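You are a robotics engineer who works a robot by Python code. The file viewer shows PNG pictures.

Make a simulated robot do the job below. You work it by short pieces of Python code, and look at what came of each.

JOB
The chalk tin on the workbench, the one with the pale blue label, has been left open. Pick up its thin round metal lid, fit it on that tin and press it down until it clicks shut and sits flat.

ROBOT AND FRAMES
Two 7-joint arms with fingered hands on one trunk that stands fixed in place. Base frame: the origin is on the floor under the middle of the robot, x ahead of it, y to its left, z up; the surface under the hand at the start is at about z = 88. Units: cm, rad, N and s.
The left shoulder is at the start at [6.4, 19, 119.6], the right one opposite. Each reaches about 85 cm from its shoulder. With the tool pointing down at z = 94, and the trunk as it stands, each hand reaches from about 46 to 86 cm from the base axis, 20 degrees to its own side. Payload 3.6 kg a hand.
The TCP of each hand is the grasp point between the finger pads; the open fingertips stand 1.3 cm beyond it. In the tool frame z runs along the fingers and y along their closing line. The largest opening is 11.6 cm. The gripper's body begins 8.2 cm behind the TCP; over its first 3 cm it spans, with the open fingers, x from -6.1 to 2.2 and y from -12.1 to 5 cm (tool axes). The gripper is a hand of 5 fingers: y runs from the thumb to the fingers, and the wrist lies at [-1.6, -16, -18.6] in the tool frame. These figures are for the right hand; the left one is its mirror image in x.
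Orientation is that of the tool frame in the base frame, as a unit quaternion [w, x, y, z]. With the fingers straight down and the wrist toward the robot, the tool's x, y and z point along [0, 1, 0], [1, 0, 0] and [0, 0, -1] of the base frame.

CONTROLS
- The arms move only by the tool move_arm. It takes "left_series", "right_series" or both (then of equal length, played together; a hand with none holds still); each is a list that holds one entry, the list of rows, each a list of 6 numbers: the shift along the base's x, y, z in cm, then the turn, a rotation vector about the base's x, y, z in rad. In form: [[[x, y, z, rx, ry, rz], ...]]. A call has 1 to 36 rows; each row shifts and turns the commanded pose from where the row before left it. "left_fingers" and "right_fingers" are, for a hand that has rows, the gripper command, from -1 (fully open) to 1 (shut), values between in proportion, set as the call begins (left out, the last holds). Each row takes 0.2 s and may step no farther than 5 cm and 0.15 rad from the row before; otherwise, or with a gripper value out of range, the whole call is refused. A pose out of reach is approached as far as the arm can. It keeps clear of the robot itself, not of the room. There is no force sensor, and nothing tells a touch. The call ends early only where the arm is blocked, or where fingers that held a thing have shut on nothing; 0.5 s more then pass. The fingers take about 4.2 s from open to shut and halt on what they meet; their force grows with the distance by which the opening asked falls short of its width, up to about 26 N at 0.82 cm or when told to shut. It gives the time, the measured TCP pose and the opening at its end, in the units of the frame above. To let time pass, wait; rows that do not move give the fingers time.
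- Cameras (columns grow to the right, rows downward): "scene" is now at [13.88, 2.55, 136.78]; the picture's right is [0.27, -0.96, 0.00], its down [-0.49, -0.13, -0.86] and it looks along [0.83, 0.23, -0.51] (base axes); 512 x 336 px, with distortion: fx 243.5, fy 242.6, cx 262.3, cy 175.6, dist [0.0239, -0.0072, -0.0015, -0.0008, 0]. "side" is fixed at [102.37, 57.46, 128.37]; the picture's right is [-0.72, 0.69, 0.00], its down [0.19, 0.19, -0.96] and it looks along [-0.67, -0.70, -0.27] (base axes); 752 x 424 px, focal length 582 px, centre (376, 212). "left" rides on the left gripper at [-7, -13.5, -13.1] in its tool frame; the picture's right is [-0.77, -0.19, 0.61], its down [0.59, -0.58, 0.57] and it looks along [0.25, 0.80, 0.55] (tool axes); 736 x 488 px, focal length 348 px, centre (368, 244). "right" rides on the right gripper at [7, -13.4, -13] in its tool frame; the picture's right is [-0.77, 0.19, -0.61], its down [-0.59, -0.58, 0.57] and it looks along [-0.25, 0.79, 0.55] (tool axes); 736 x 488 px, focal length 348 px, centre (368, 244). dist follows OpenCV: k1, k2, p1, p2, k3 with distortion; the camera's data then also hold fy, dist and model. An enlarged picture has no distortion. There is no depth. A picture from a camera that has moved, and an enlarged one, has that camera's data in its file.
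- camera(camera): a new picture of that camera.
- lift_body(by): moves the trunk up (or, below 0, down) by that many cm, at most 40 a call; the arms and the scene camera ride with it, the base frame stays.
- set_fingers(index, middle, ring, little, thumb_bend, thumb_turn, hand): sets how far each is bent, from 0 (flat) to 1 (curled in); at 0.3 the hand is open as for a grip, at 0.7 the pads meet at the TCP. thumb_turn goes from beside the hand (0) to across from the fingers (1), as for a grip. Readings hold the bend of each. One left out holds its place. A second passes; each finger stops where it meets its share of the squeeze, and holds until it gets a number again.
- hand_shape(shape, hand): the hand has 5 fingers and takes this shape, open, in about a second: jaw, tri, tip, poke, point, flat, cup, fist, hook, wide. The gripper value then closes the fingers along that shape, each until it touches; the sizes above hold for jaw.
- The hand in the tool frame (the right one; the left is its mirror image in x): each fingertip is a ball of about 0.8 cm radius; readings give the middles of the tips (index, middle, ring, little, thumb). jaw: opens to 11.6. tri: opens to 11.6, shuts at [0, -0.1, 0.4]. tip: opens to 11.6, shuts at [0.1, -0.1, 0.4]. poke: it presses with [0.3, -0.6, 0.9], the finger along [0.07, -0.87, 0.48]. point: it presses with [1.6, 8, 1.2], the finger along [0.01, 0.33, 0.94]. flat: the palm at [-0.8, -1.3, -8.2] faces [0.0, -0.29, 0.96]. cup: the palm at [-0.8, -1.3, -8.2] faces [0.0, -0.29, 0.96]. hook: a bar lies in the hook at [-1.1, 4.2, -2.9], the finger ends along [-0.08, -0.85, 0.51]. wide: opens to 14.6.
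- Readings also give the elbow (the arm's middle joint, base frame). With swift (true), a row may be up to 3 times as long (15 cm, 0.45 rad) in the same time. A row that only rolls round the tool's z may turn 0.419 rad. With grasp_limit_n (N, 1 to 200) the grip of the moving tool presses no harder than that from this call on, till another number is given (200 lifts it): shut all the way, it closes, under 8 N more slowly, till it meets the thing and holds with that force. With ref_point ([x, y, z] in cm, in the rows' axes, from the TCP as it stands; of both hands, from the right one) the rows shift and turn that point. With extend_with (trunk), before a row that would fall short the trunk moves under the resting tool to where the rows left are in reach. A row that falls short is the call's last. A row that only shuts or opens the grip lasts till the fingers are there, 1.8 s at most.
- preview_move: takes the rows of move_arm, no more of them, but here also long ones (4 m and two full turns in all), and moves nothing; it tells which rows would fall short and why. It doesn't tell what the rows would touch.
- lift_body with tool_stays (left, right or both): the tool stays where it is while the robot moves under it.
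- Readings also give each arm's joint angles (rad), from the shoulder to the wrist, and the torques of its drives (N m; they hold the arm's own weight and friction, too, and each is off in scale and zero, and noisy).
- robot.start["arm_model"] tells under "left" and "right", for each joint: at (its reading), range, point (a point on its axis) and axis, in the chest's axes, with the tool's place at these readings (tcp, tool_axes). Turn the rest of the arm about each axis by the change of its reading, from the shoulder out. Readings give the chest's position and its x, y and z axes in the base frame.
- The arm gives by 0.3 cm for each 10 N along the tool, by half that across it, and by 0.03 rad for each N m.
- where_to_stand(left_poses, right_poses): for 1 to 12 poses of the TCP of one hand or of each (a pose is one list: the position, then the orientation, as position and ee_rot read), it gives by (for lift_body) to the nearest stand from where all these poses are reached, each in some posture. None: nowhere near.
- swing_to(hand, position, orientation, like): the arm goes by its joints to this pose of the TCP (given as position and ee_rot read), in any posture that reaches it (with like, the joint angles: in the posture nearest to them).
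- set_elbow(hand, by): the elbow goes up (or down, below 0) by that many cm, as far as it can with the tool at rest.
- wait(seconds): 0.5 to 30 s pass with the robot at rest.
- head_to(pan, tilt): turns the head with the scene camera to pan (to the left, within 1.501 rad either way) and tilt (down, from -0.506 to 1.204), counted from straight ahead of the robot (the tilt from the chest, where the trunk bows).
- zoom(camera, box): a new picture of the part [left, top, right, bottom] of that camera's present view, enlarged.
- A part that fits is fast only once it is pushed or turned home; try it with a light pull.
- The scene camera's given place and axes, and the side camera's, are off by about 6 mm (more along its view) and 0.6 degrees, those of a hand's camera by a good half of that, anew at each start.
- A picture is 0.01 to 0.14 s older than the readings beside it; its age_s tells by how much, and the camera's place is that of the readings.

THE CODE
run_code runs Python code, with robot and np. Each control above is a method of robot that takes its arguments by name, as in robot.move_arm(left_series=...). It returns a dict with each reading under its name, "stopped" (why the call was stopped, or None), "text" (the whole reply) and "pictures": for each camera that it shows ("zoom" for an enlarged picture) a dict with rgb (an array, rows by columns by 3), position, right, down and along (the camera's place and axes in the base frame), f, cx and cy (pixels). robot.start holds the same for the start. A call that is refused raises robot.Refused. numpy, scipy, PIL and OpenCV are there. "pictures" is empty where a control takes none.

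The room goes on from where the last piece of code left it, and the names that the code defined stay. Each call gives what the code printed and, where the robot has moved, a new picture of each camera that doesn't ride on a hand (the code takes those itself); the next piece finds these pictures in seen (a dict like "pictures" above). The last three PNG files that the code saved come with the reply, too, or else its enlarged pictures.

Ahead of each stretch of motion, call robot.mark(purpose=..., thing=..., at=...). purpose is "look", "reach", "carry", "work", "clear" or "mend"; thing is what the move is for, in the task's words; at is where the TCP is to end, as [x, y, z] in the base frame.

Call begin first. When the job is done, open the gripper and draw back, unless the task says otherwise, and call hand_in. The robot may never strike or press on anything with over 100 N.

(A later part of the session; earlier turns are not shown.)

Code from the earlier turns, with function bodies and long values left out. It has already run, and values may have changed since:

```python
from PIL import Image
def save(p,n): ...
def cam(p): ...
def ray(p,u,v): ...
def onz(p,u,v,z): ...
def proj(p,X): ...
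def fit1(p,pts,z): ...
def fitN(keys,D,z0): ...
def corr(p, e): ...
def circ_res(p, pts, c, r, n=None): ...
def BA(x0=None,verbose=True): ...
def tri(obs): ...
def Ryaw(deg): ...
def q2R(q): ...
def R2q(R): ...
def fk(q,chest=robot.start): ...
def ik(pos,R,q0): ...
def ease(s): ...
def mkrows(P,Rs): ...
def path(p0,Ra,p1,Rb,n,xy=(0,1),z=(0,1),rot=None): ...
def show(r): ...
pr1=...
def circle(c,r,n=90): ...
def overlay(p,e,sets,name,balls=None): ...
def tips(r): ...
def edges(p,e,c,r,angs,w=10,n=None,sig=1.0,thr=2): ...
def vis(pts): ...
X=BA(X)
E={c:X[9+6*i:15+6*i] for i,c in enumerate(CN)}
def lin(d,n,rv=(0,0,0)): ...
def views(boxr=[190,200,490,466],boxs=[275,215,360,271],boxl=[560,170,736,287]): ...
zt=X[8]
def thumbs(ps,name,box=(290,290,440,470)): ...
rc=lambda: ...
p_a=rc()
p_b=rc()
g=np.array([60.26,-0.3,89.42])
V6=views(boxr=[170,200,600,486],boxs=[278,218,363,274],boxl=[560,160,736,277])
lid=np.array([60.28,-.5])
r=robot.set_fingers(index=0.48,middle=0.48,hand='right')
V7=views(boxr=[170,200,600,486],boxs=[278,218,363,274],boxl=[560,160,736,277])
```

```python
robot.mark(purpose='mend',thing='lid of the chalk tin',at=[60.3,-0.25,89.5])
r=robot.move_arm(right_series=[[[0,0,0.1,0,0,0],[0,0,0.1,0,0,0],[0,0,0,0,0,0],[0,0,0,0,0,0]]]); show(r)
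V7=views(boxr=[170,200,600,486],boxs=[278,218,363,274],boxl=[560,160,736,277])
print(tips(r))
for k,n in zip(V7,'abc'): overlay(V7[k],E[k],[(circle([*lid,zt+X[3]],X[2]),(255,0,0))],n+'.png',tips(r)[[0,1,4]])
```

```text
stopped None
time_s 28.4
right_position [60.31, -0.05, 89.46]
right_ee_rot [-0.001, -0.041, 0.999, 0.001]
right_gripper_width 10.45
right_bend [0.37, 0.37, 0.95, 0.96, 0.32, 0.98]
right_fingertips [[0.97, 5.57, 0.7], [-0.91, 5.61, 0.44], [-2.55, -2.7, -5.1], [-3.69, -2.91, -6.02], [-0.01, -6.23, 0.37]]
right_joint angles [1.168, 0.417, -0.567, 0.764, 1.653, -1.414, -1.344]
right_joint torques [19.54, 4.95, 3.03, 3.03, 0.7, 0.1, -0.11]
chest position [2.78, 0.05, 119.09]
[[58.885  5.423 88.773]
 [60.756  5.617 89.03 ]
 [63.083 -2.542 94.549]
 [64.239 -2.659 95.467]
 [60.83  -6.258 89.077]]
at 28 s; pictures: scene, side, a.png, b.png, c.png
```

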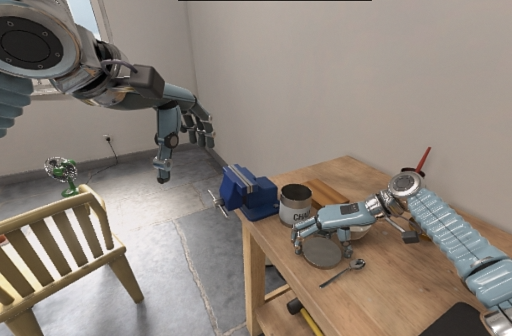

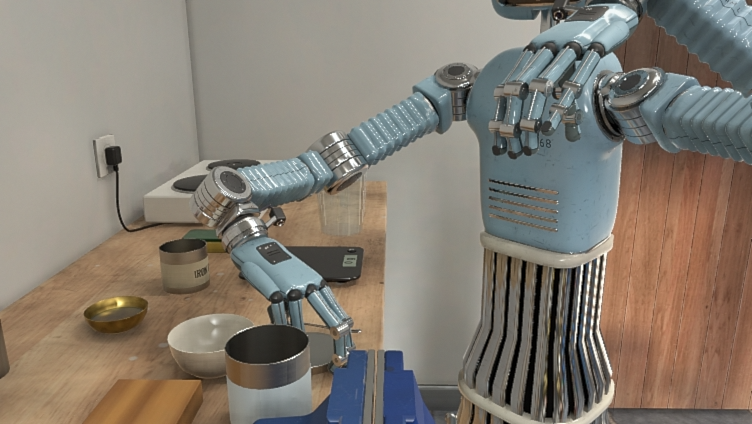

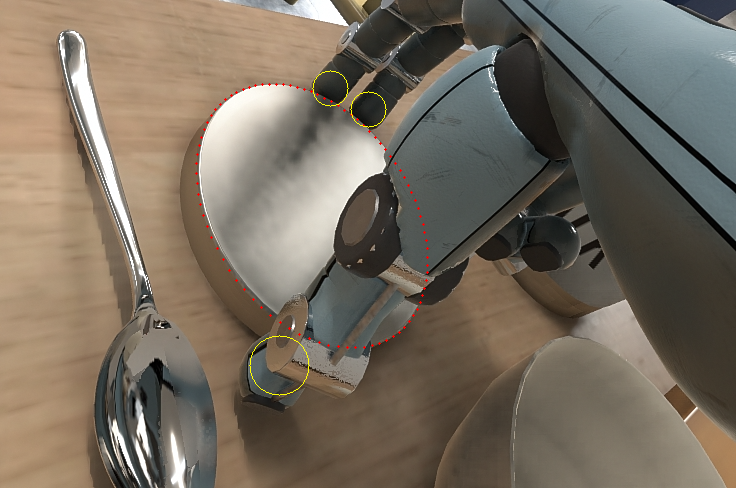

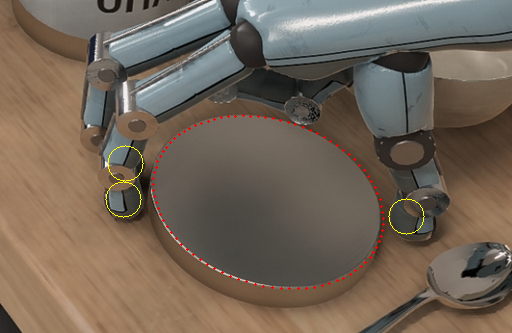

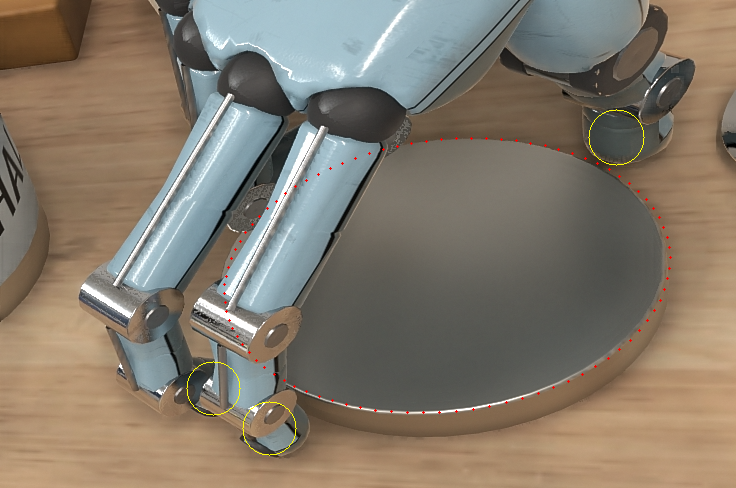

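```python
robot.mark(purpose='mend',thing='lid of the chalk tin',at=[60.3,-0.25,89.6])
ax=np.array([.996,.087,0]); a=0.026
row=[0,0,float(6.23*a/2),*map(float,ax*a/2)]
r=robot.move_arm(right_series=[[row,row]+[[0]*6]*3]); show(r)
V7=views(boxr=[170,200,600,486],boxs=[278,218,363,274],boxl=[560,160,736,277])
print(tips(r))
for k,n in zip(V7,'abc'): overlay(V7[k],E[k],[(circle([*lid,zt+X[3]],X[2]),(255,0,0))],n+'.png',tips(r)[[0,1,4]])
```

```text
stopped None
time_s 29.5
right_position [60.34, -0.17, 89.54]
right_ee_rot [0.0, -0.045, 0.999, 0.012]
right_gripper_width 10.16
right_bend [0.38, 0.37, 0.95, 0.96, 0.32, 0.98]
right_fingertips [[1.01, 5.26, 0.77], [-0.91, 5.61, 0.44], [-2.55, -2.7, -5.1], [-3.69, -2.91, -6.02], [-0.01, -6.23, 0.37]]
right_joint angles [1.164, 0.417, -0.553, 0.752, 1.669, -1.421, -1.37]
right_joint torques [21.33, 4.15, 4.17, 3.87, 1.32, 0.35, 0.05]
chest position [2.79, 0.04, 119.09]
[[58.86   4.995 88.895]
 [60.742  5.508 89.236]
 [63.128 -2.751 94.577]
 [64.283 -2.88  95.492]
 [60.91  -6.363 89.021]]
at 30 s; pictures: scene, side, a.png, b.png, c.png
```

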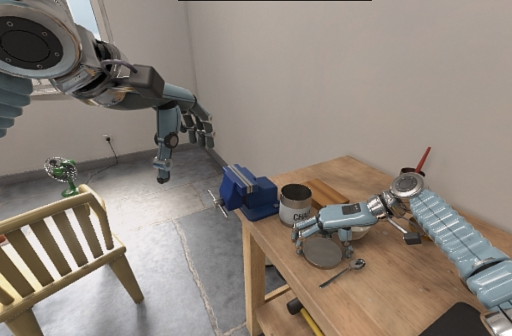

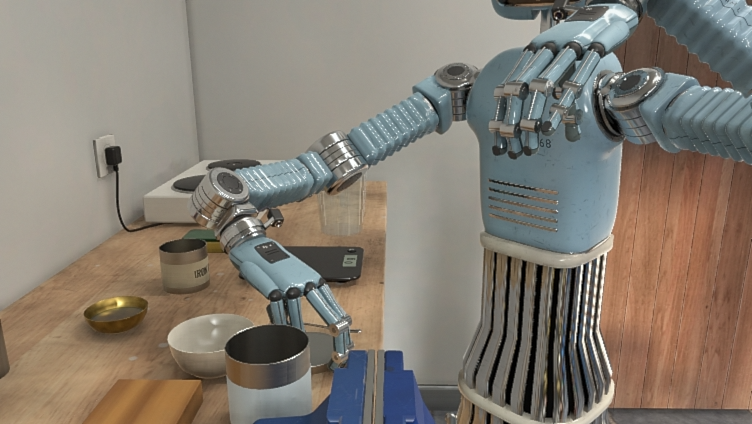

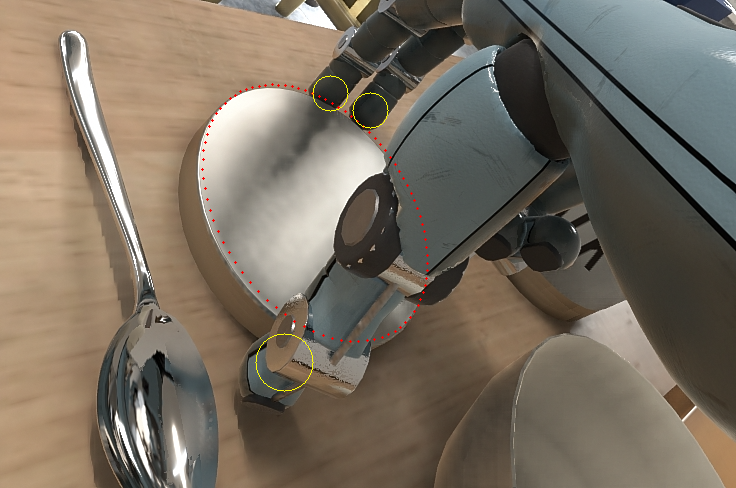

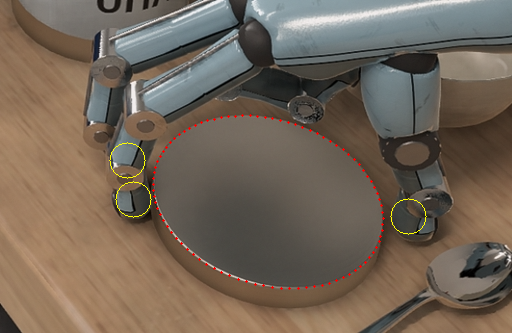

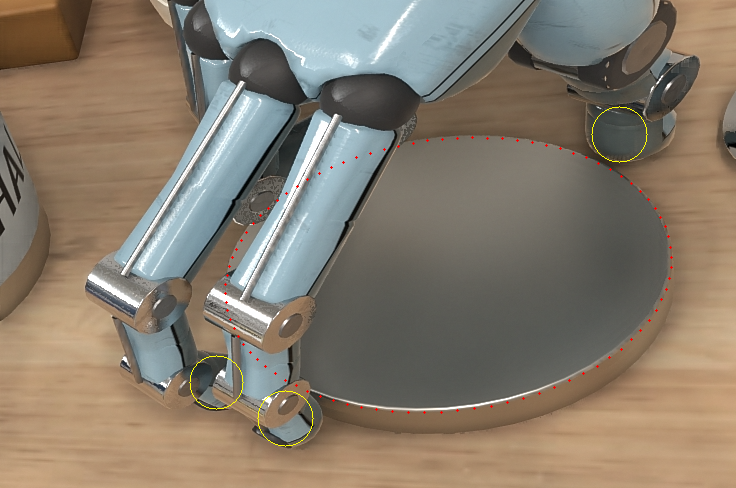

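```python
r=robot.set_fingers(index=0.49,middle=0.49,hand='right'); show(r); r7=r
V7=views(boxr=[170,200,600,486],boxs=[278,218,363,274],boxl=[560,160,736,277])
print(tips(r))
for k,n in zip(V7,'abc'): overlay(V7[k],E[k],[(circle([*lid,zt+X[3]],X[2]),(255,0,0))],n+'.png',tips(r)[[0,1,4]])
```

```text
stopped None
time_s 30.6
right_position [60.31, -0.16, 89.76]
right_ee_rot [0.0, -0.045, 0.999, 0.012]
right_gripper_width 9.98
right_bend [0.41, 0.43, 0.95, 0.96, 0.37, 0.98]
right_fingertips [[1.01, 5.08, 0.74], [-0.94, 4.71, 0.69], [-2.55, -2.7, -5.1], [-3.69, -2.91, -6.02], [-0.02, -6.48, 0.29]]
right_joint angles [1.168, 0.415, -0.553, 0.749, 1.667, -1.421, -1.37]
right_joint torques [21.34, 4.3, 3.39, 3.36, 1.14, 0.4, -0.07]
chest position [2.78, 0.05, 119.09]
[[58.847  4.825 89.141]
 [60.822  4.631 89.184]
 [63.098 -2.741 94.797]
 [64.253 -2.87  95.712]
 [60.912 -6.603 89.315]]
at 31 s; pictures: scene, side, a.png, b.png, c.png
```

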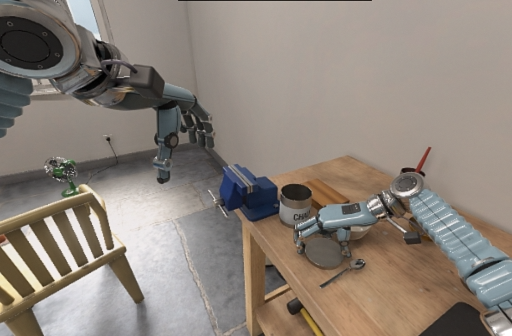

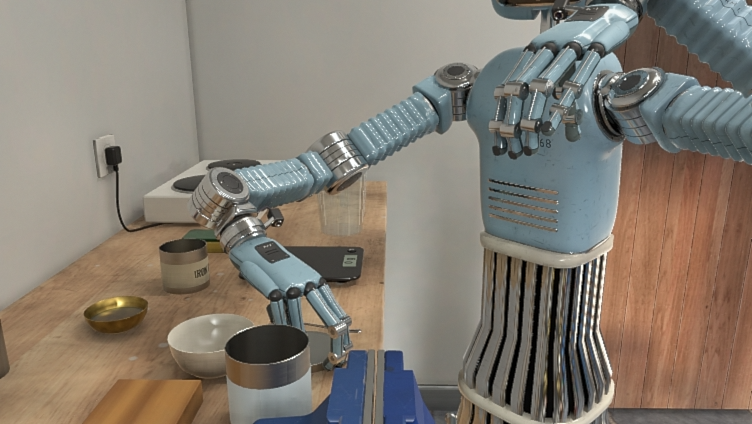

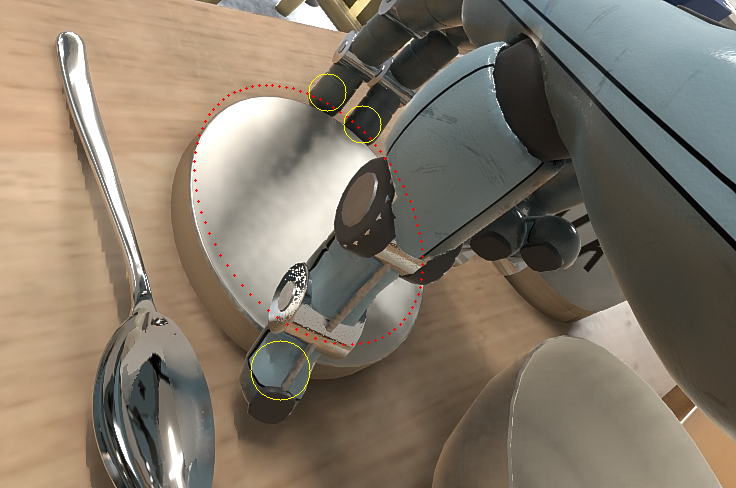

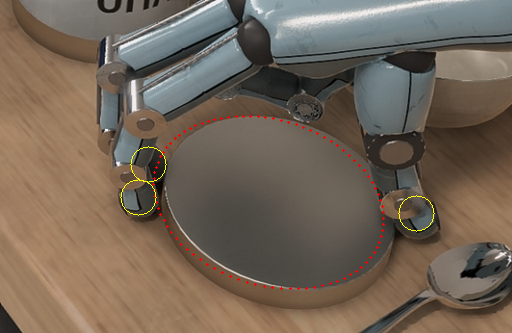

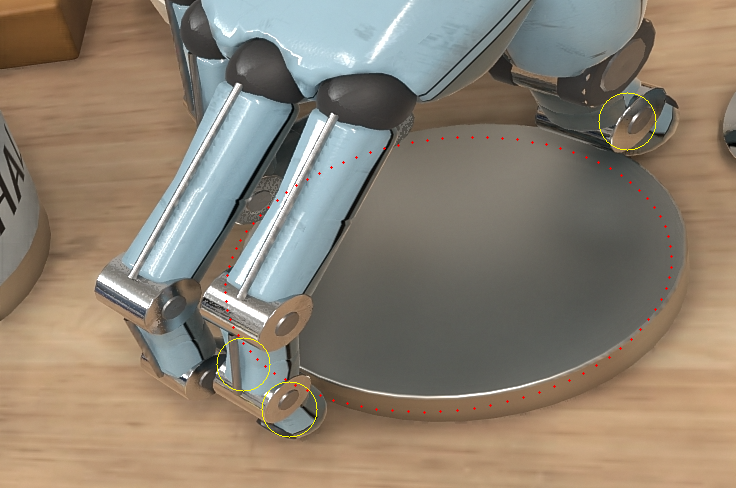

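```python
robot.mark(purpose='mend',thing='lid of the chalk tin',at=[60.3,-0.2,89.55])
r=robot.move_arm(right_series=[[[0]*6]*3+[[0,0,-0.1,0,0,0],[0]*6]],grasp_limit_n=2); show(r)
def look7():
    global V7
    V7=views(boxr=[170,200,600,486],boxs=[278,218,363,274],boxl=[560,160,736,277])
    print(tips(r))
    for k,n in zip(V7,'abc'): overlay(V7[k],E[k],[(circle([*lid,zt+X[3]],X[2]),(255,0,0))],n+'.png',tips(r)[[0,1,4]])
look7()
```

```text
stopped None
time_s 31.6
right_position [60.31, -0.15, 89.74]
right_ee_rot [0.0, -0.045, 0.999, 0.012]
right_gripper_width 9.99
right_bend [0.41, 0.43, 0.95, 0.96, 0.37, 0.98]
right_fingertips [[0.88, 4.8, 0.72], [-0.8, 4.62, 0.73], [-2.55, -2.7, -5.1], [-3.69, -2.91, -6.02], [0.01, -6.45, 0.46]]
right_joint angles [1.166, 0.415, -0.553, 0.75, 1.667, -1.421, -1.368]
right_joint torques [20.58, 4.88, 3.59, 3.79, 1.18, 0.38, -0.04]
chest position [2.78, 0.05, 119.09]
[[59.001  4.567 89.134]
 [60.691  4.539 89.122]
 [63.098 -2.731 94.777]
 [64.253 -2.86  95.692]
 [60.879 -6.562 89.126]]
at 32 s; pictures: scene, side, a.png, b.png, c.png
```

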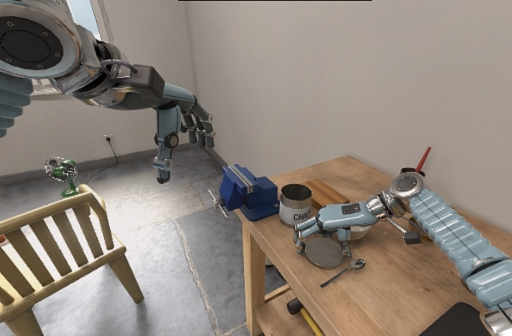

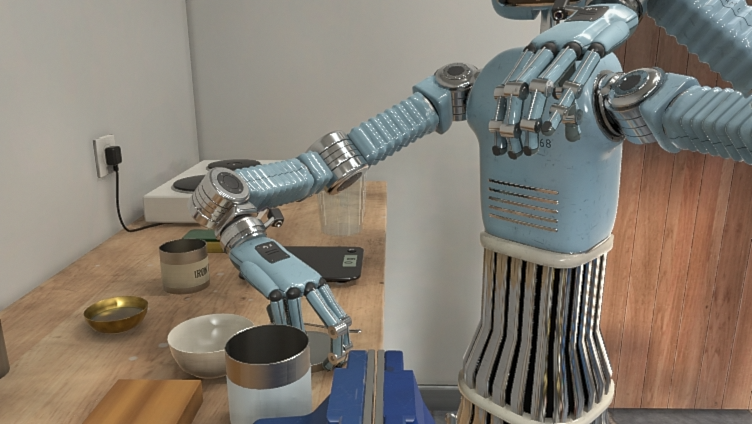

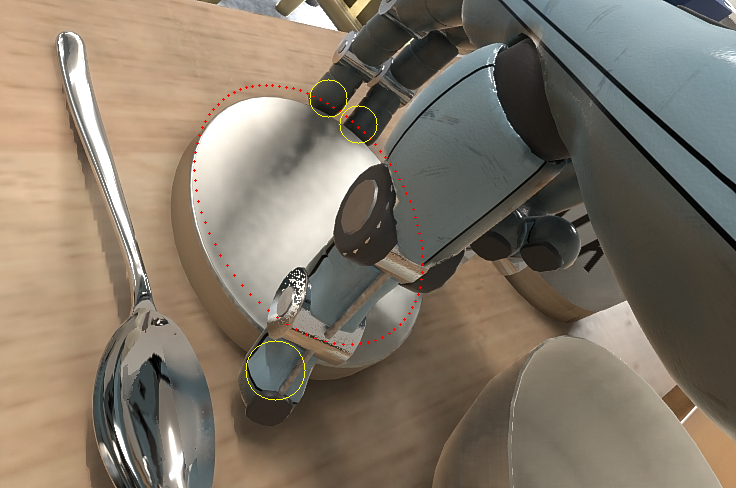

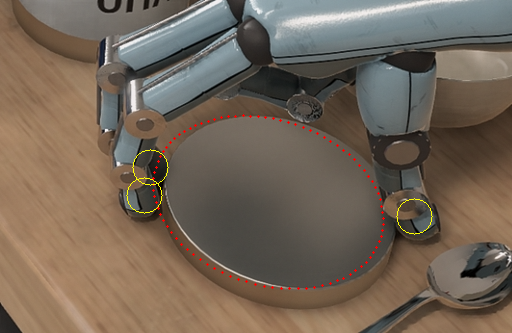

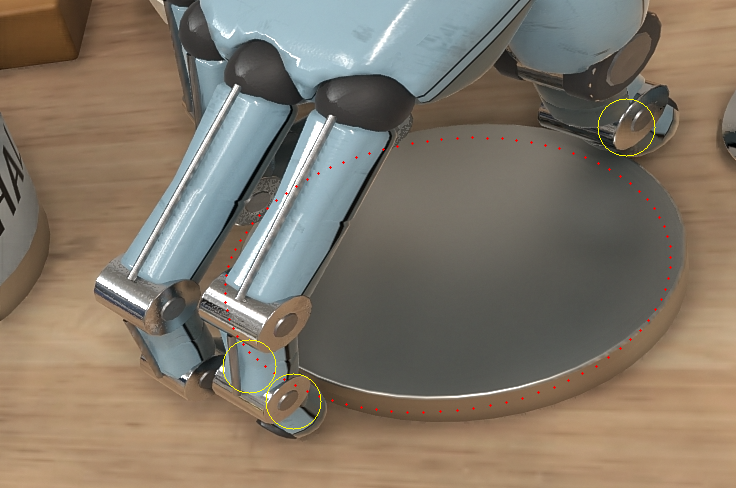

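```python
a=0.008
row=[0,0,-0.02,*map(float,ax*a/2)]
r=robot.move_arm(right_series=[[[0]*6,[0]*6,row,row,[0]*6]],right_fingers=-0.87); show(r)
look7()
```

```text
stopped None
time_s 33.1
right_position [60.36, -0.13, 89.49]
right_ee_rot [-0.001, -0.045, 0.999, 0.016]
right_gripper_width 10.71
right_bend [0.33, 0.33, 0.95, 0.96, 0.33, 0.98]
right_fingertips [[0.98, 6.22, 0.38], [-0.9, 6.2, 0.44], [-2.55, -2.7, -5.1], [-3.69, -2.91, -6.02], [0.06, -6.24, 0.44]]
right_joint angles [1.168, 0.412, -0.55, 0.735, 1.672, -1.422, -1.382]
right_joint torques [20.83, 4.52, 3.87, 4.02, 1.39, 0.33, -0.05]
chest position [2.79, 0.04, 119.09]
[[58.824  5.986 89.31 ]
 [60.698  6.137 89.248]
 [63.16  -2.751 94.499]
 [64.317 -2.887 95.412]
 [60.859 -6.333 88.85 ]]
at 33 s; pictures: scene, side, a.png, b.png, c.png
```

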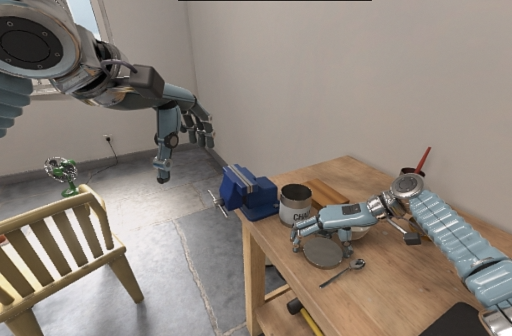

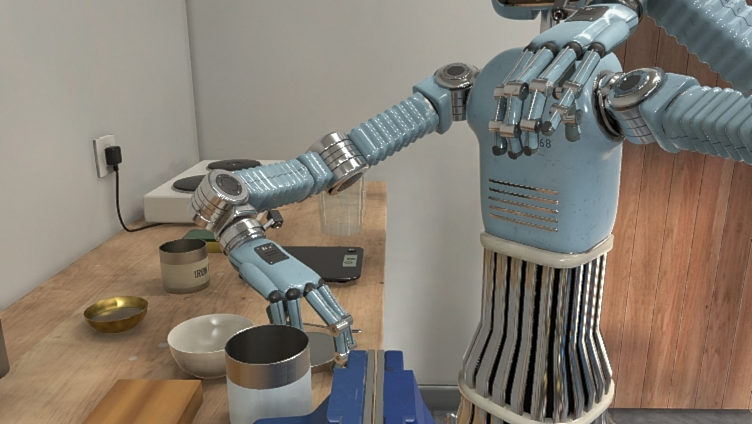

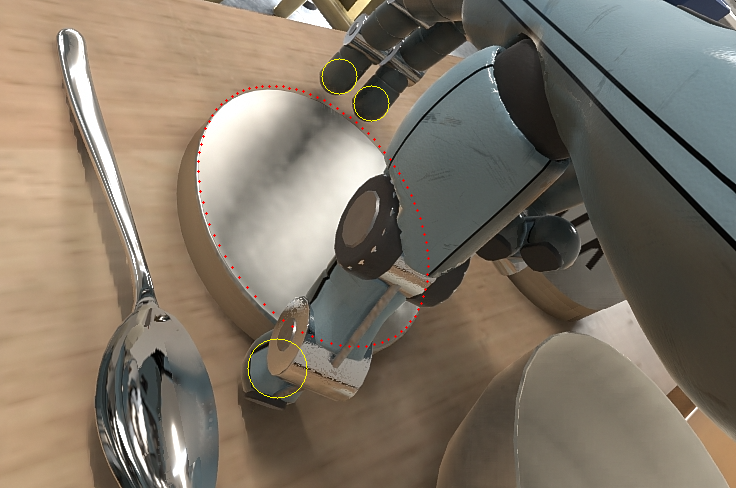

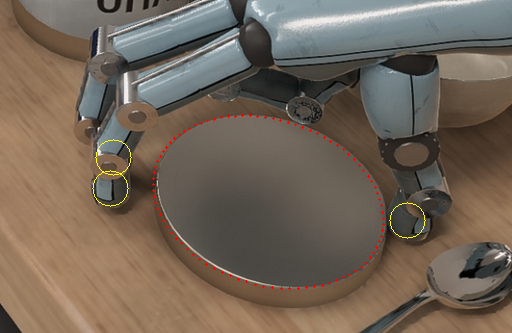

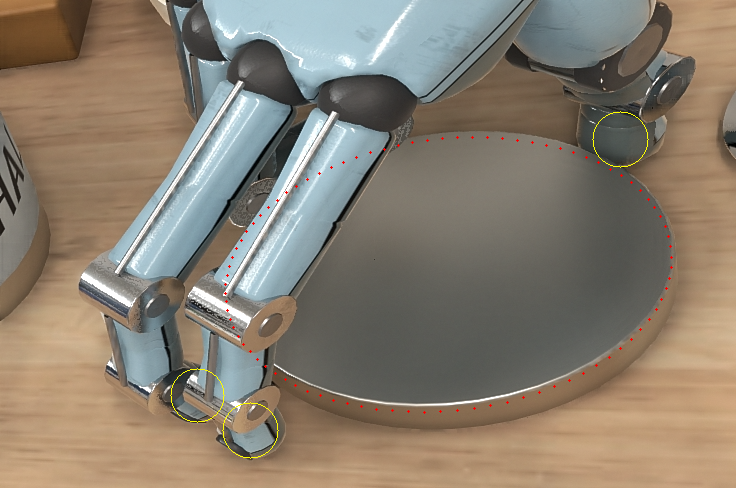

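```python
r=robot.set_fingers(index=0.435,middle=0.435,hand='right'); show(r)
look7()
```

```text
stopped None
time_s 34.5
right_position [60.36, -0.13, 89.48]
right_ee_rot [-0.001, -0.045, 0.999, 0.016]
right_gripper_width 10.51
right_bend [0.36, 0.37, 0.95, 0.96, 0.33, 0.98]
right_fingertips [[0.85, 5.66, 0.6], [-0.9, 5.47, 0.61], [-2.55, -2.7, -5.1], [-3.69, -2.91, -6.02], [0.02, -6.28, 0.36]]
right_joint angles [1.168, 0.412, -0.55, 0.735, 1.672, -1.422, -1.382]
right_joint torques [21.02, 4.72, 4.05, 4.13, 1.35, 0.32, -0.03]
chest position [2.79, 0.04, 119.09]
[[59.003  5.447 89.062]
 [60.763  5.415 89.045]
 [63.16  -2.751 94.489]
 [64.317 -2.887 95.402]
 [60.903 -6.372 88.919]]
at 34 s; pictures: scene, side, a.png, b.png, c.png
```

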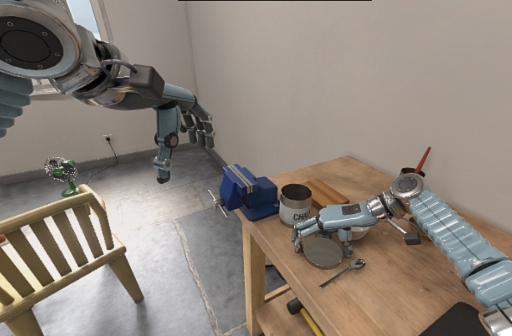

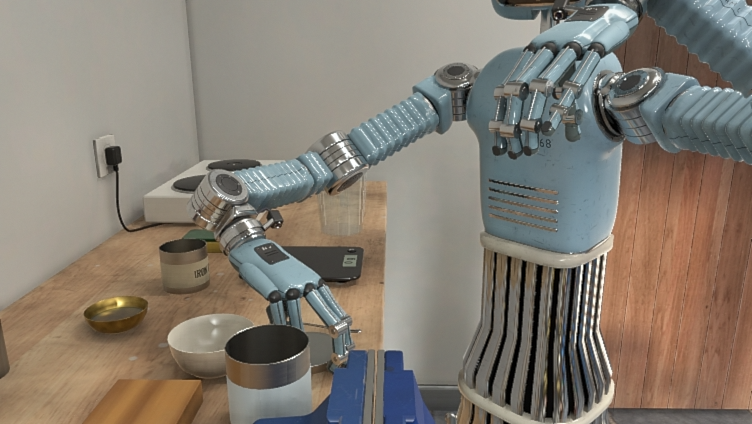

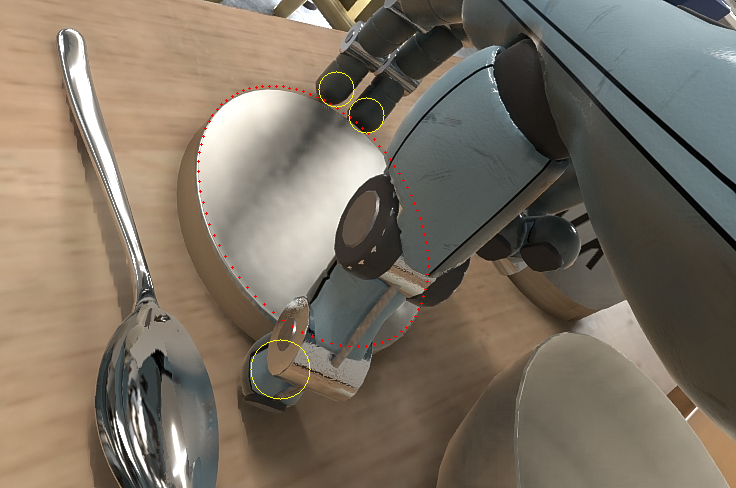

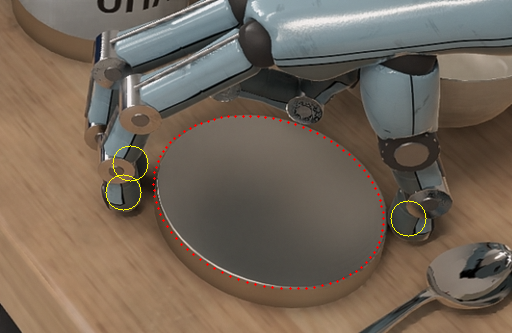

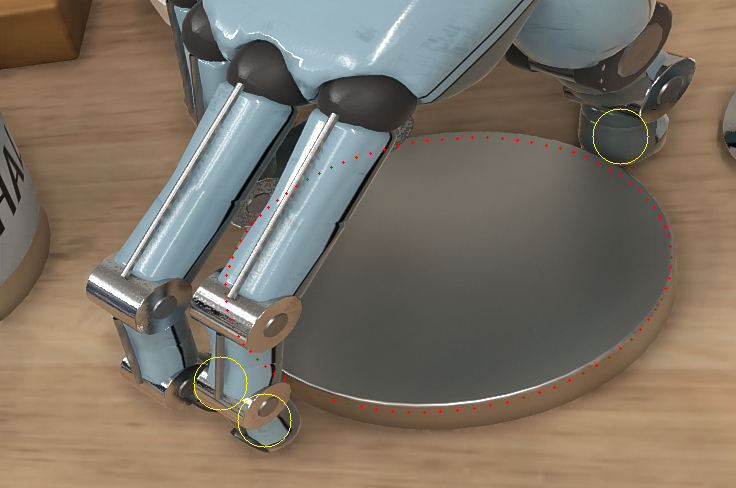

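```python
r=robot.wait(seconds=1.0); show(r)
look7()
```

```text
stopped None
time_s 35.5
right_position [60.36, -0.13, 89.49]
right_ee_rot [-0.001, -0.045, 0.999, 0.015]
right_gripper_width 10.42
right_bend [0.37, 0.4, 0.95, 0.96, 0.37, 0.98]
right_fingertips [[0.91, 5.51, 0.59], [-1.0, 5.16, 0.66], [-2.55, -2.7, -5.1], [-3.69, -2.91, -6.02], [-0.01, -6.36, 0.31]]
right_joint angles [1.168, 0.412, -0.55, 0.735, 1.672, -1.422, -1.382]
right_joint torques [20.48, 4.82, 3.79, 4.03, 1.31, 0.32, 0.01]
chest position [2.79, 0.04, 119.09]
[[58.957  5.291 89.066]
 [60.89   5.116 88.985]
 [63.159 -2.741 94.505]
 [64.317 -2.875 95.417]
 [60.94  -6.451 88.989]]
at 35 s; pictures: scene, side, a.png, b.png, c.png
```

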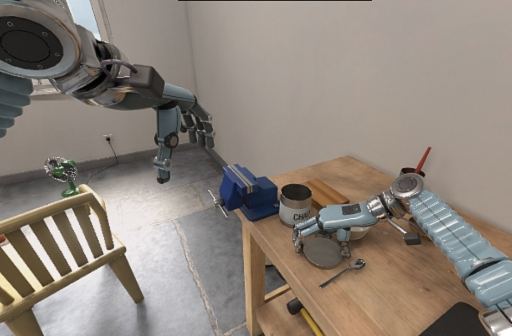

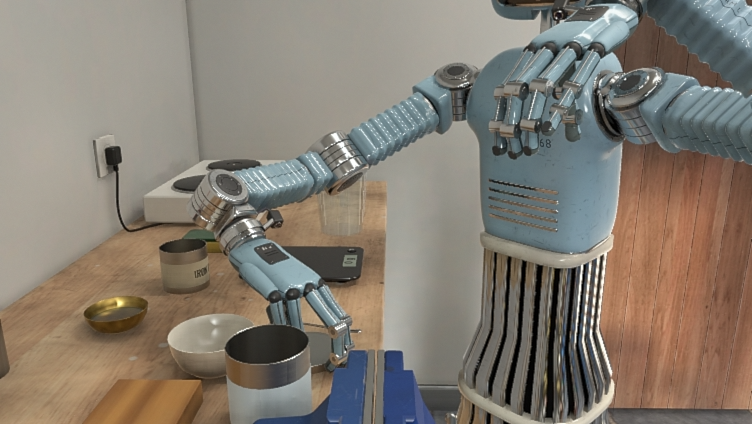

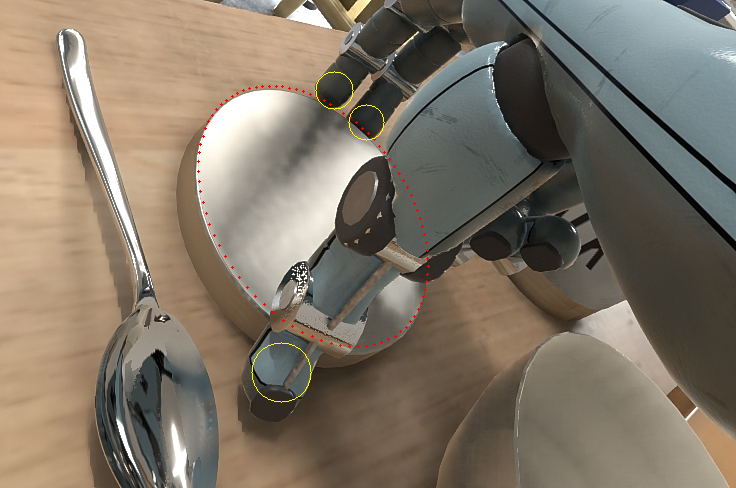

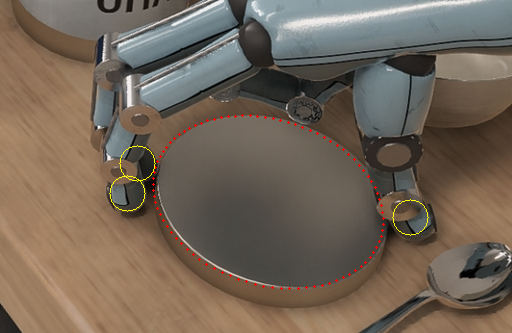

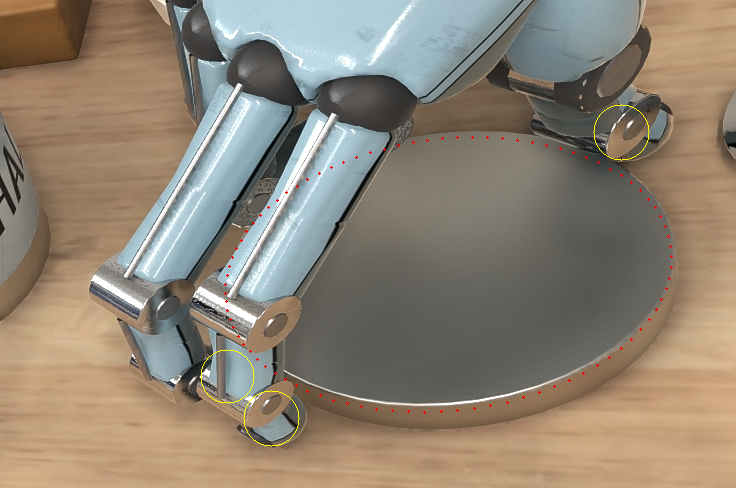

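```python
a=robot.zoom(camera='right',box=[270,340,450,460])['pictures']['zoom'];save(a,'a.png')
b=robot.zoom(camera='left',box=[640,170,736,234])['pictures']['zoom'];save(b,'b.png')
c=robot.zoom(camera='scene',box=[285,226,360,275])['pictures']['zoom'];Image.fromarray(np.asarray(c['rgb']).astype('uint8')).resize((1024,668),Image.BICUBIC).save('c.png')
```

```text
at 35 s; pictures: a.png, b.png, c.png
```

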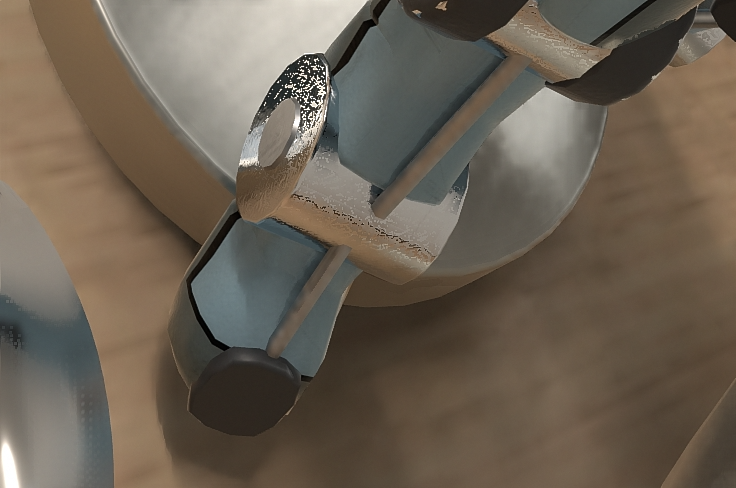

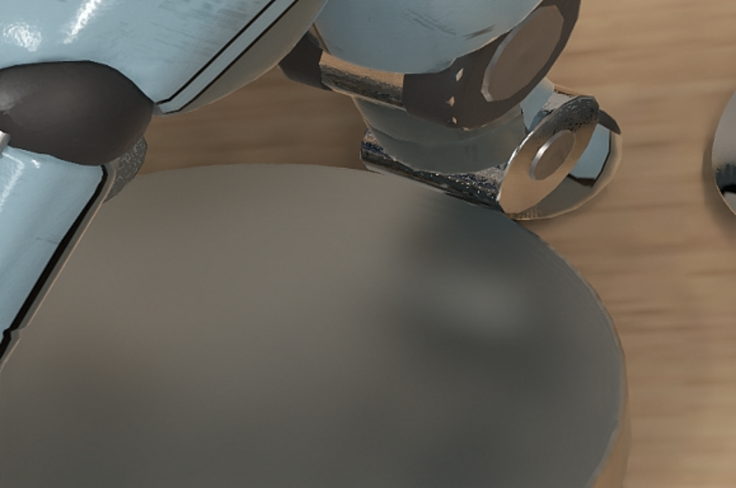

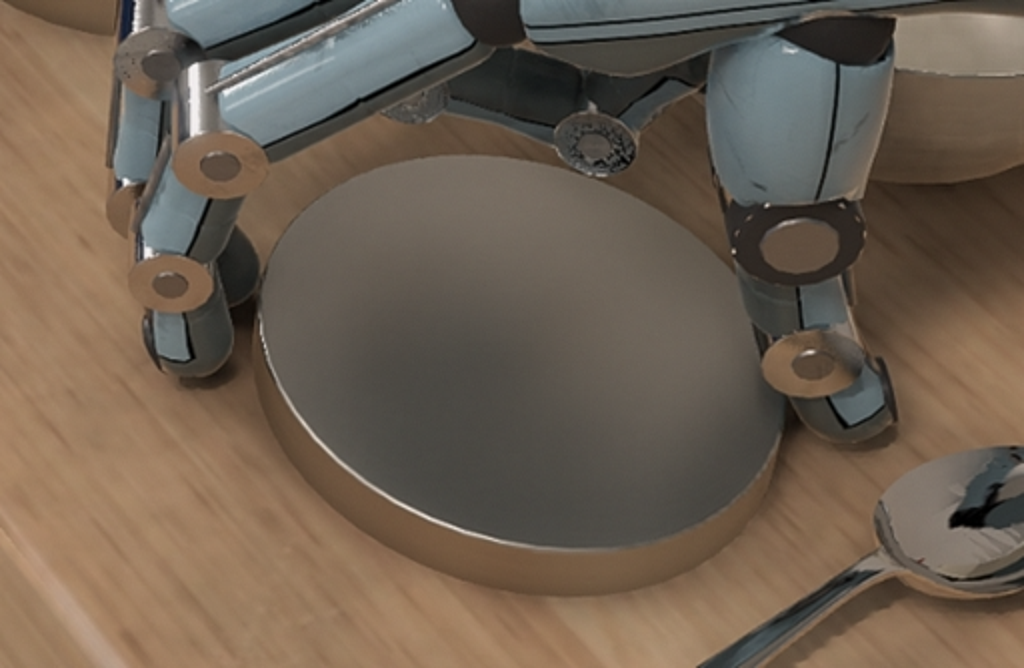

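```python
r=robot.set_fingers(thumb_bend=0.27,hand='right'); show(r)
lid=np.array([60.4,-.75])
look7()
```

```text
stopped None
time_s 36.8
right_position [60.36, -0.12, 89.48]
right_ee_rot [-0.001, -0.045, 0.999, 0.016]
right_gripper_width 10.64
right_bend [0.39, 0.4, 0.95, 0.96, 0.37, 0.98]
right_fingertips [[0.89, 5.29, 0.63], [-1.0, 5.16, 0.66], [-2.55, -2.7, -5.1], [-3.69, -2.91, -6.02], [-0.09, -6.86, 0.35]]
right_joint angles [1.168, 0.412, -0.55, 0.735, 1.672, -1.422, -1.382]
right_joint torques [20.8, 4.49, 3.88, 4.09, 1.31, 0.31, 0.01]
chest position [2.79, 0.04, 119.09]
[[58.996  5.086 89.02 ]
 [60.89   5.127 88.985]
 [63.16  -2.741 94.489]
 [64.317 -2.877 95.402]
 [61.065 -6.929 88.91 ]]
at 37 s; pictures: scene, side, a.png, b.png, c.png
```

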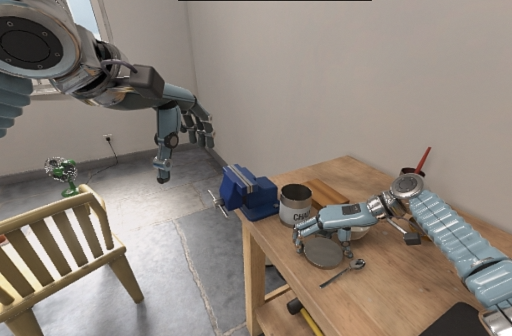

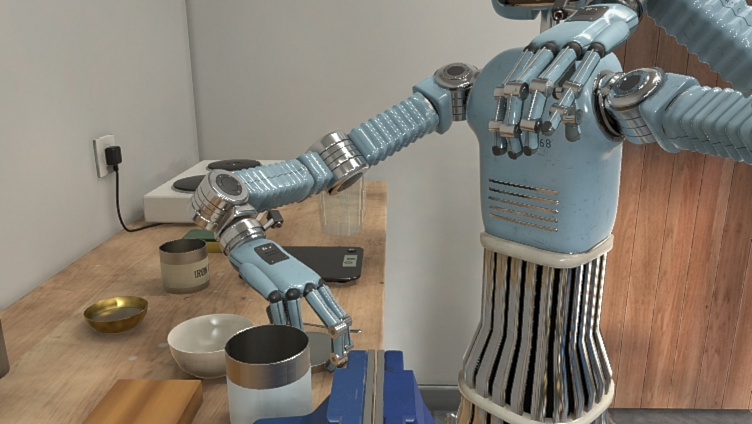

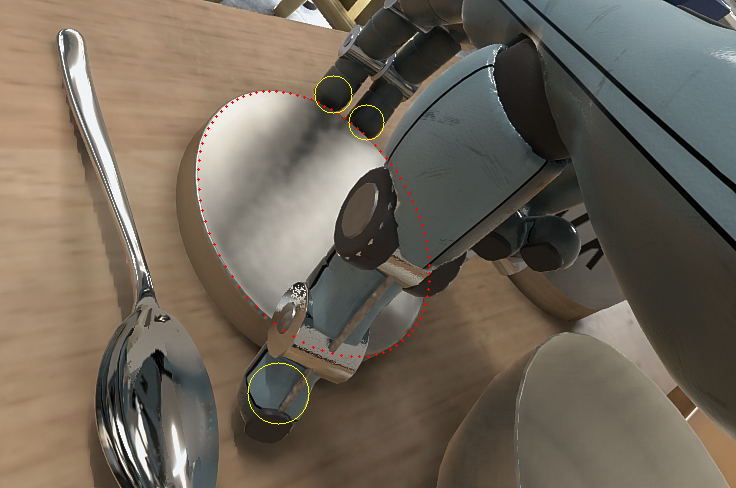

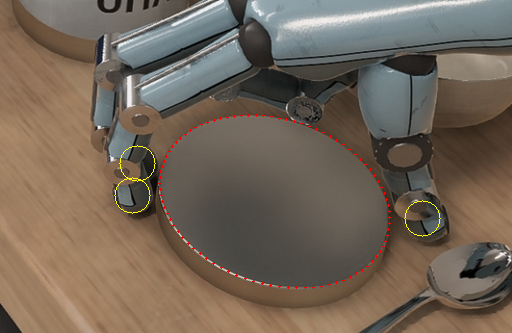

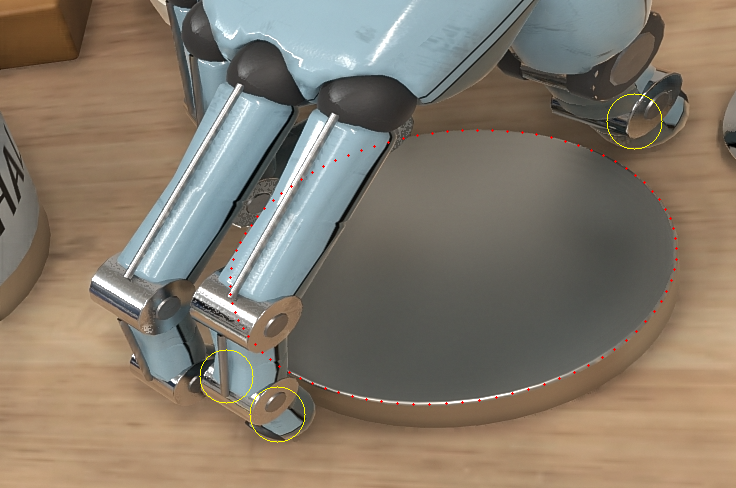

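```python
r=robot.wait(seconds=1.0); show(r)
look7()
```

```text
stopped None
time_s 37.8
right_position [60.36, -0.13, 89.49]
right_ee_rot [-0.001, -0.045, 0.999, 0.016]
right_gripper_width 10.36
right_bend [0.4, 0.4, 0.95, 0.96, 0.36, 0.98]
right_fingertips [[0.89, 5.29, 0.63], [-1.0, 5.16, 0.66], [-2.55, -2.7, -5.1], [-3.69, -2.91, -6.02], [-0.12, -6.61, 0.41]]
right_joint angles [1.168, 0.412, -0.55, 0.735, 1.672, -1.422, -1.382]
right_joint torques [20.63, 4.81, 3.6, 3.98, 1.41, 0.29, 0.02]
chest position [2.79, 0.04, 119.09]
[[58.996  5.076 89.03 ]
 [60.89   5.117 88.995]
 [63.16  -2.751 94.499]
 [64.317 -2.887 95.412]
 [61.072 -6.686 88.868]]
at 38 s; pictures: scene, side, a.png, b.png, c.png
```

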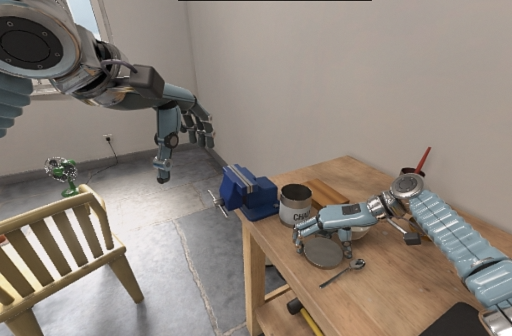

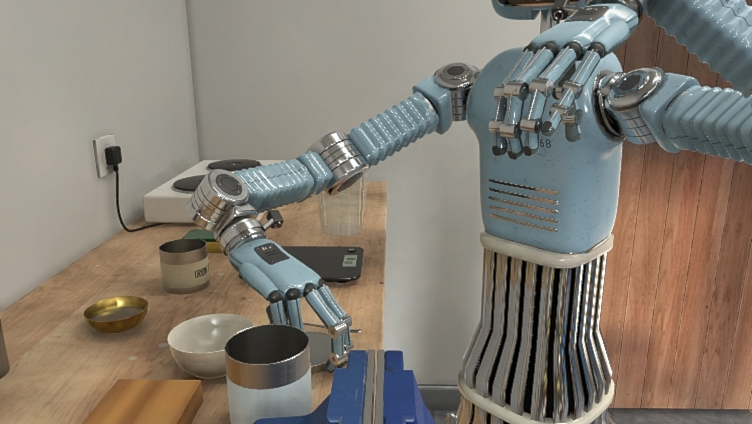

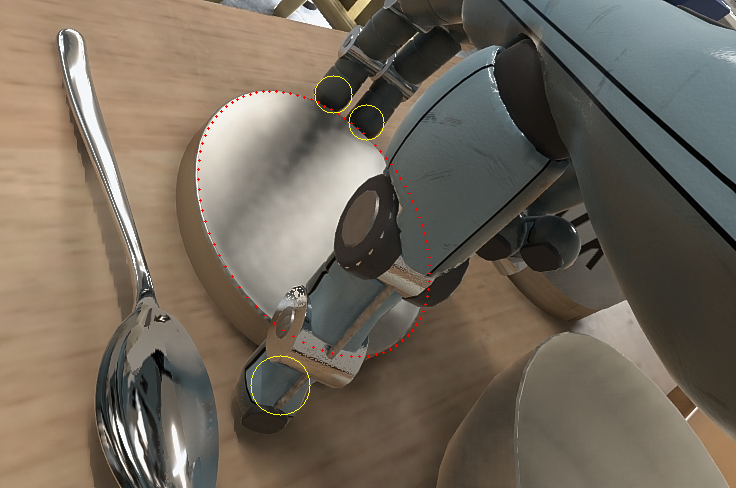

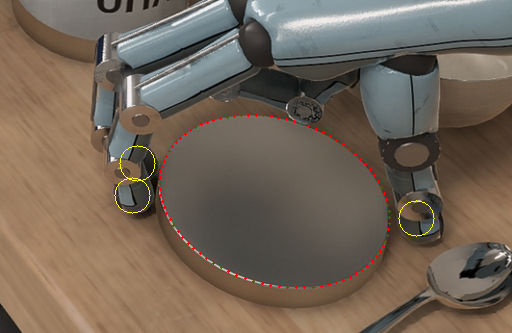

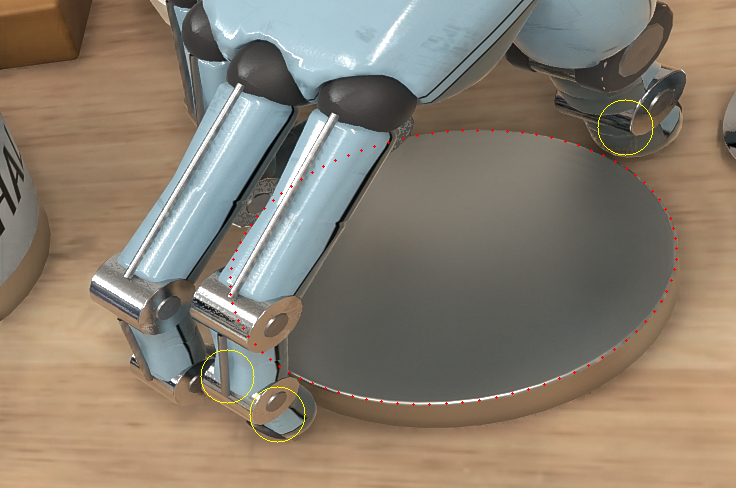

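```python
r=robot.set_fingers(index=0.39,middle=0.39,thumb_bend=0.30,hand='right'); show(r)
if r['right_bend'][4]>0.315:
    r=robot.move_arm(right_series=[[[0]*6]*4],grasp_limit_n=200); show(r)
look7()
```

```text
stopped None
time_s 39.0
right_position [60.36, -0.13, 89.48]
right_ee_rot [-0.001, -0.045, 0.999, 0.015]
right_gripper_width 10.61
right_bend [0.39, 0.39, 0.95, 0.96, 0.37, 0.98]
right_fingertips [[0.92, 5.24, 0.49], [-0.85, 5.32, 0.45], [-2.55, -2.7, -5.1], [-3.69, -2.91, -6.02], [-0.05, -6.78, 0.3]]
right_joint angles [1.168, 0.412, -0.55, 0.735, 1.672, -1.422, -1.382]
right_joint torques [20.28, 4.15, 3.94, 4.03, 1.36, 0.38, -0.01]
chest position [2.79, 0.04, 119.09]
stopped None
time_s 40.4
right_position [60.36, -0.13, 89.5]
right_ee_rot [-0.001, -0.045, 0.999, 0.015]
right_gripper_width 10.47
right_bend [0.39, 0.39, 0.95, 0.96, 0.36, 0.98]
right_fingertips [[0.92, 5.24, 0.49], [-0.85, 5.32, 0.45], [-2.55, -2.7, -5.1], [-3.69, -2.91, -6.02], [-0.09, -6.69, 0.45]]
right_joint angles [1.168, 0.412, -0.55, 0.735, 1.672, -1.422, -1.381]
right_joint torques [21.3, 4.83, 3.71, 4.14, 1.29, 0.27, -0.01]
chest position [2.79, 0.04, 119.09]
[[58.971  5.018 89.168]
 [60.727  5.256 89.21 ]
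 [63.159 -2.741 94.515]
 [64.317 -2.875 95.427]
 [61.049 -6.768 88.849]]
at 40 s; pictures: scene, side, a.png, b.png, c.png
```

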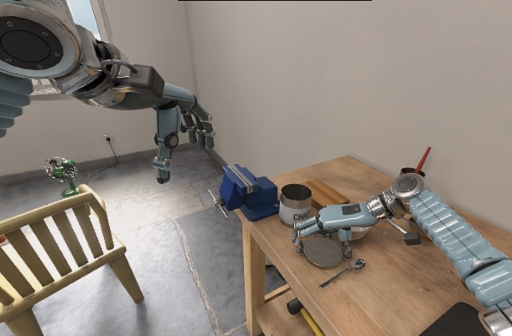

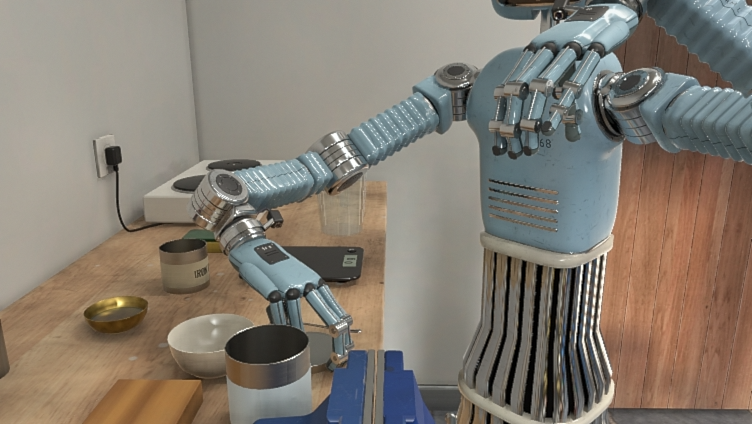

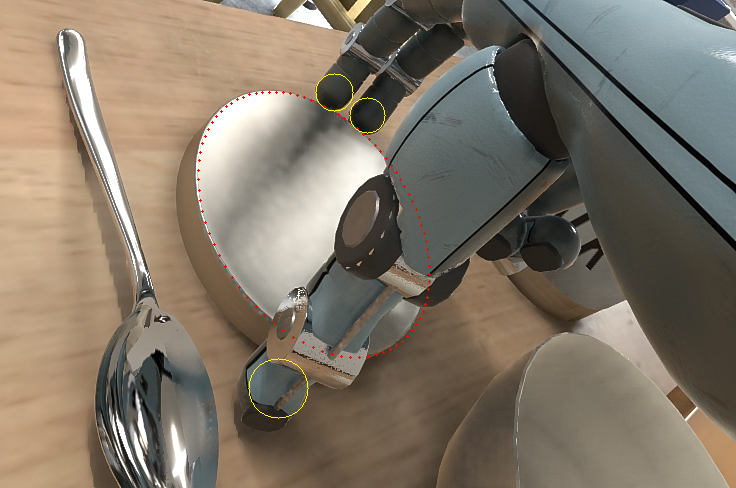

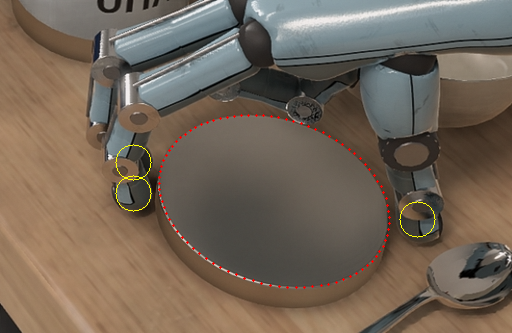

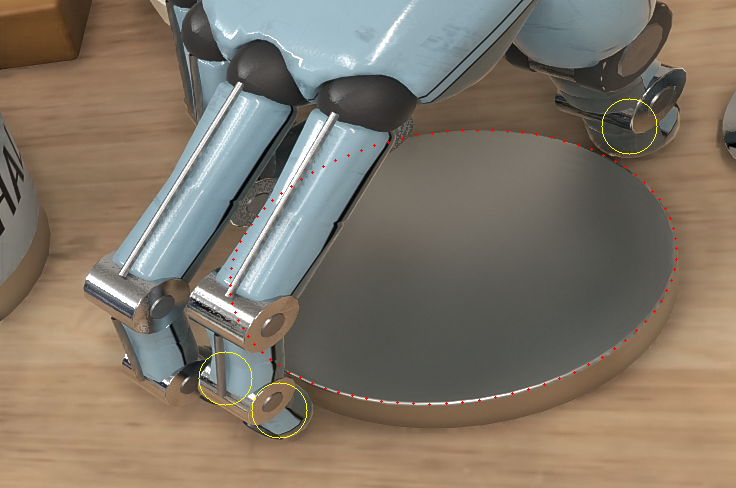

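```python
r=robot.set_fingers(index=0.44,middle=0.44,hand='right'); show(r)
a=-0.012
r=robot.move_arm(right_series=[[[0,0,float(6.5*a),*map(float,ax*a)]]],grasp_limit_n=8); show(r)
look7()
```

```text
stopped None
time_s 41.5
right_position [60.36, -0.12, 89.51]
right_ee_rot [-0.001, -0.045, 0.999, 0.015]
right_gripper_width 9.66
right_bend [0.46, 0.46, 0.95, 0.96, 0.36, 0.98]
right_fingertips [[0.79, 4.33, 0.42], [-0.98, 4.35, 0.39], [-2.55, -2.7, -5.1], [-3.69, -2.91, -6.02], [-0.15, -6.83, 0.31]]
right_joint angles [1.168, 0.412, -0.55, 0.735, 1.672, -1.422, -1.381]
right_joint torques [20.17, 4.31, 3.49, 4.06, 1.31, 0.29, -0.01]
chest position [2.79, 0.04, 119.09]
stopped None
time_s 42.2
right_position [60.4, -0.13, 89.46]
right_ee_rot [0.0, -0.045, 0.999, 0.011]
right_gripper_width 10.37
right_bend [0.43, 0.43, 0.95, 0.96, 0.37, 0.98]
right_fingertips [[0.93, 4.64, 0.43], [-0.83, 4.78, 0.42], [-2.55, -2.7, -5.1], [-3.69, -2.91, -6.02], [-0.09, -7.29, 0.26]]
right_joint angles [1.169, 0.412, -0.555, 0.737, 1.667, -1.421, -1.377]
right_joint torques [21.15, 4.01, 3.93, 4.02, 1.34, 0.29, 0.0]
chest position [2.79, 0.05, 119.09]
[[59.056  4.416 89.131]
 [60.797  4.713 89.146]
 [63.187 -2.701 94.502]
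 [64.343 -2.828 95.418]
 [61.145 -7.375 89.04 ]]
at 42 s; pictures: scene, side, a.png, b.png, c.png
```

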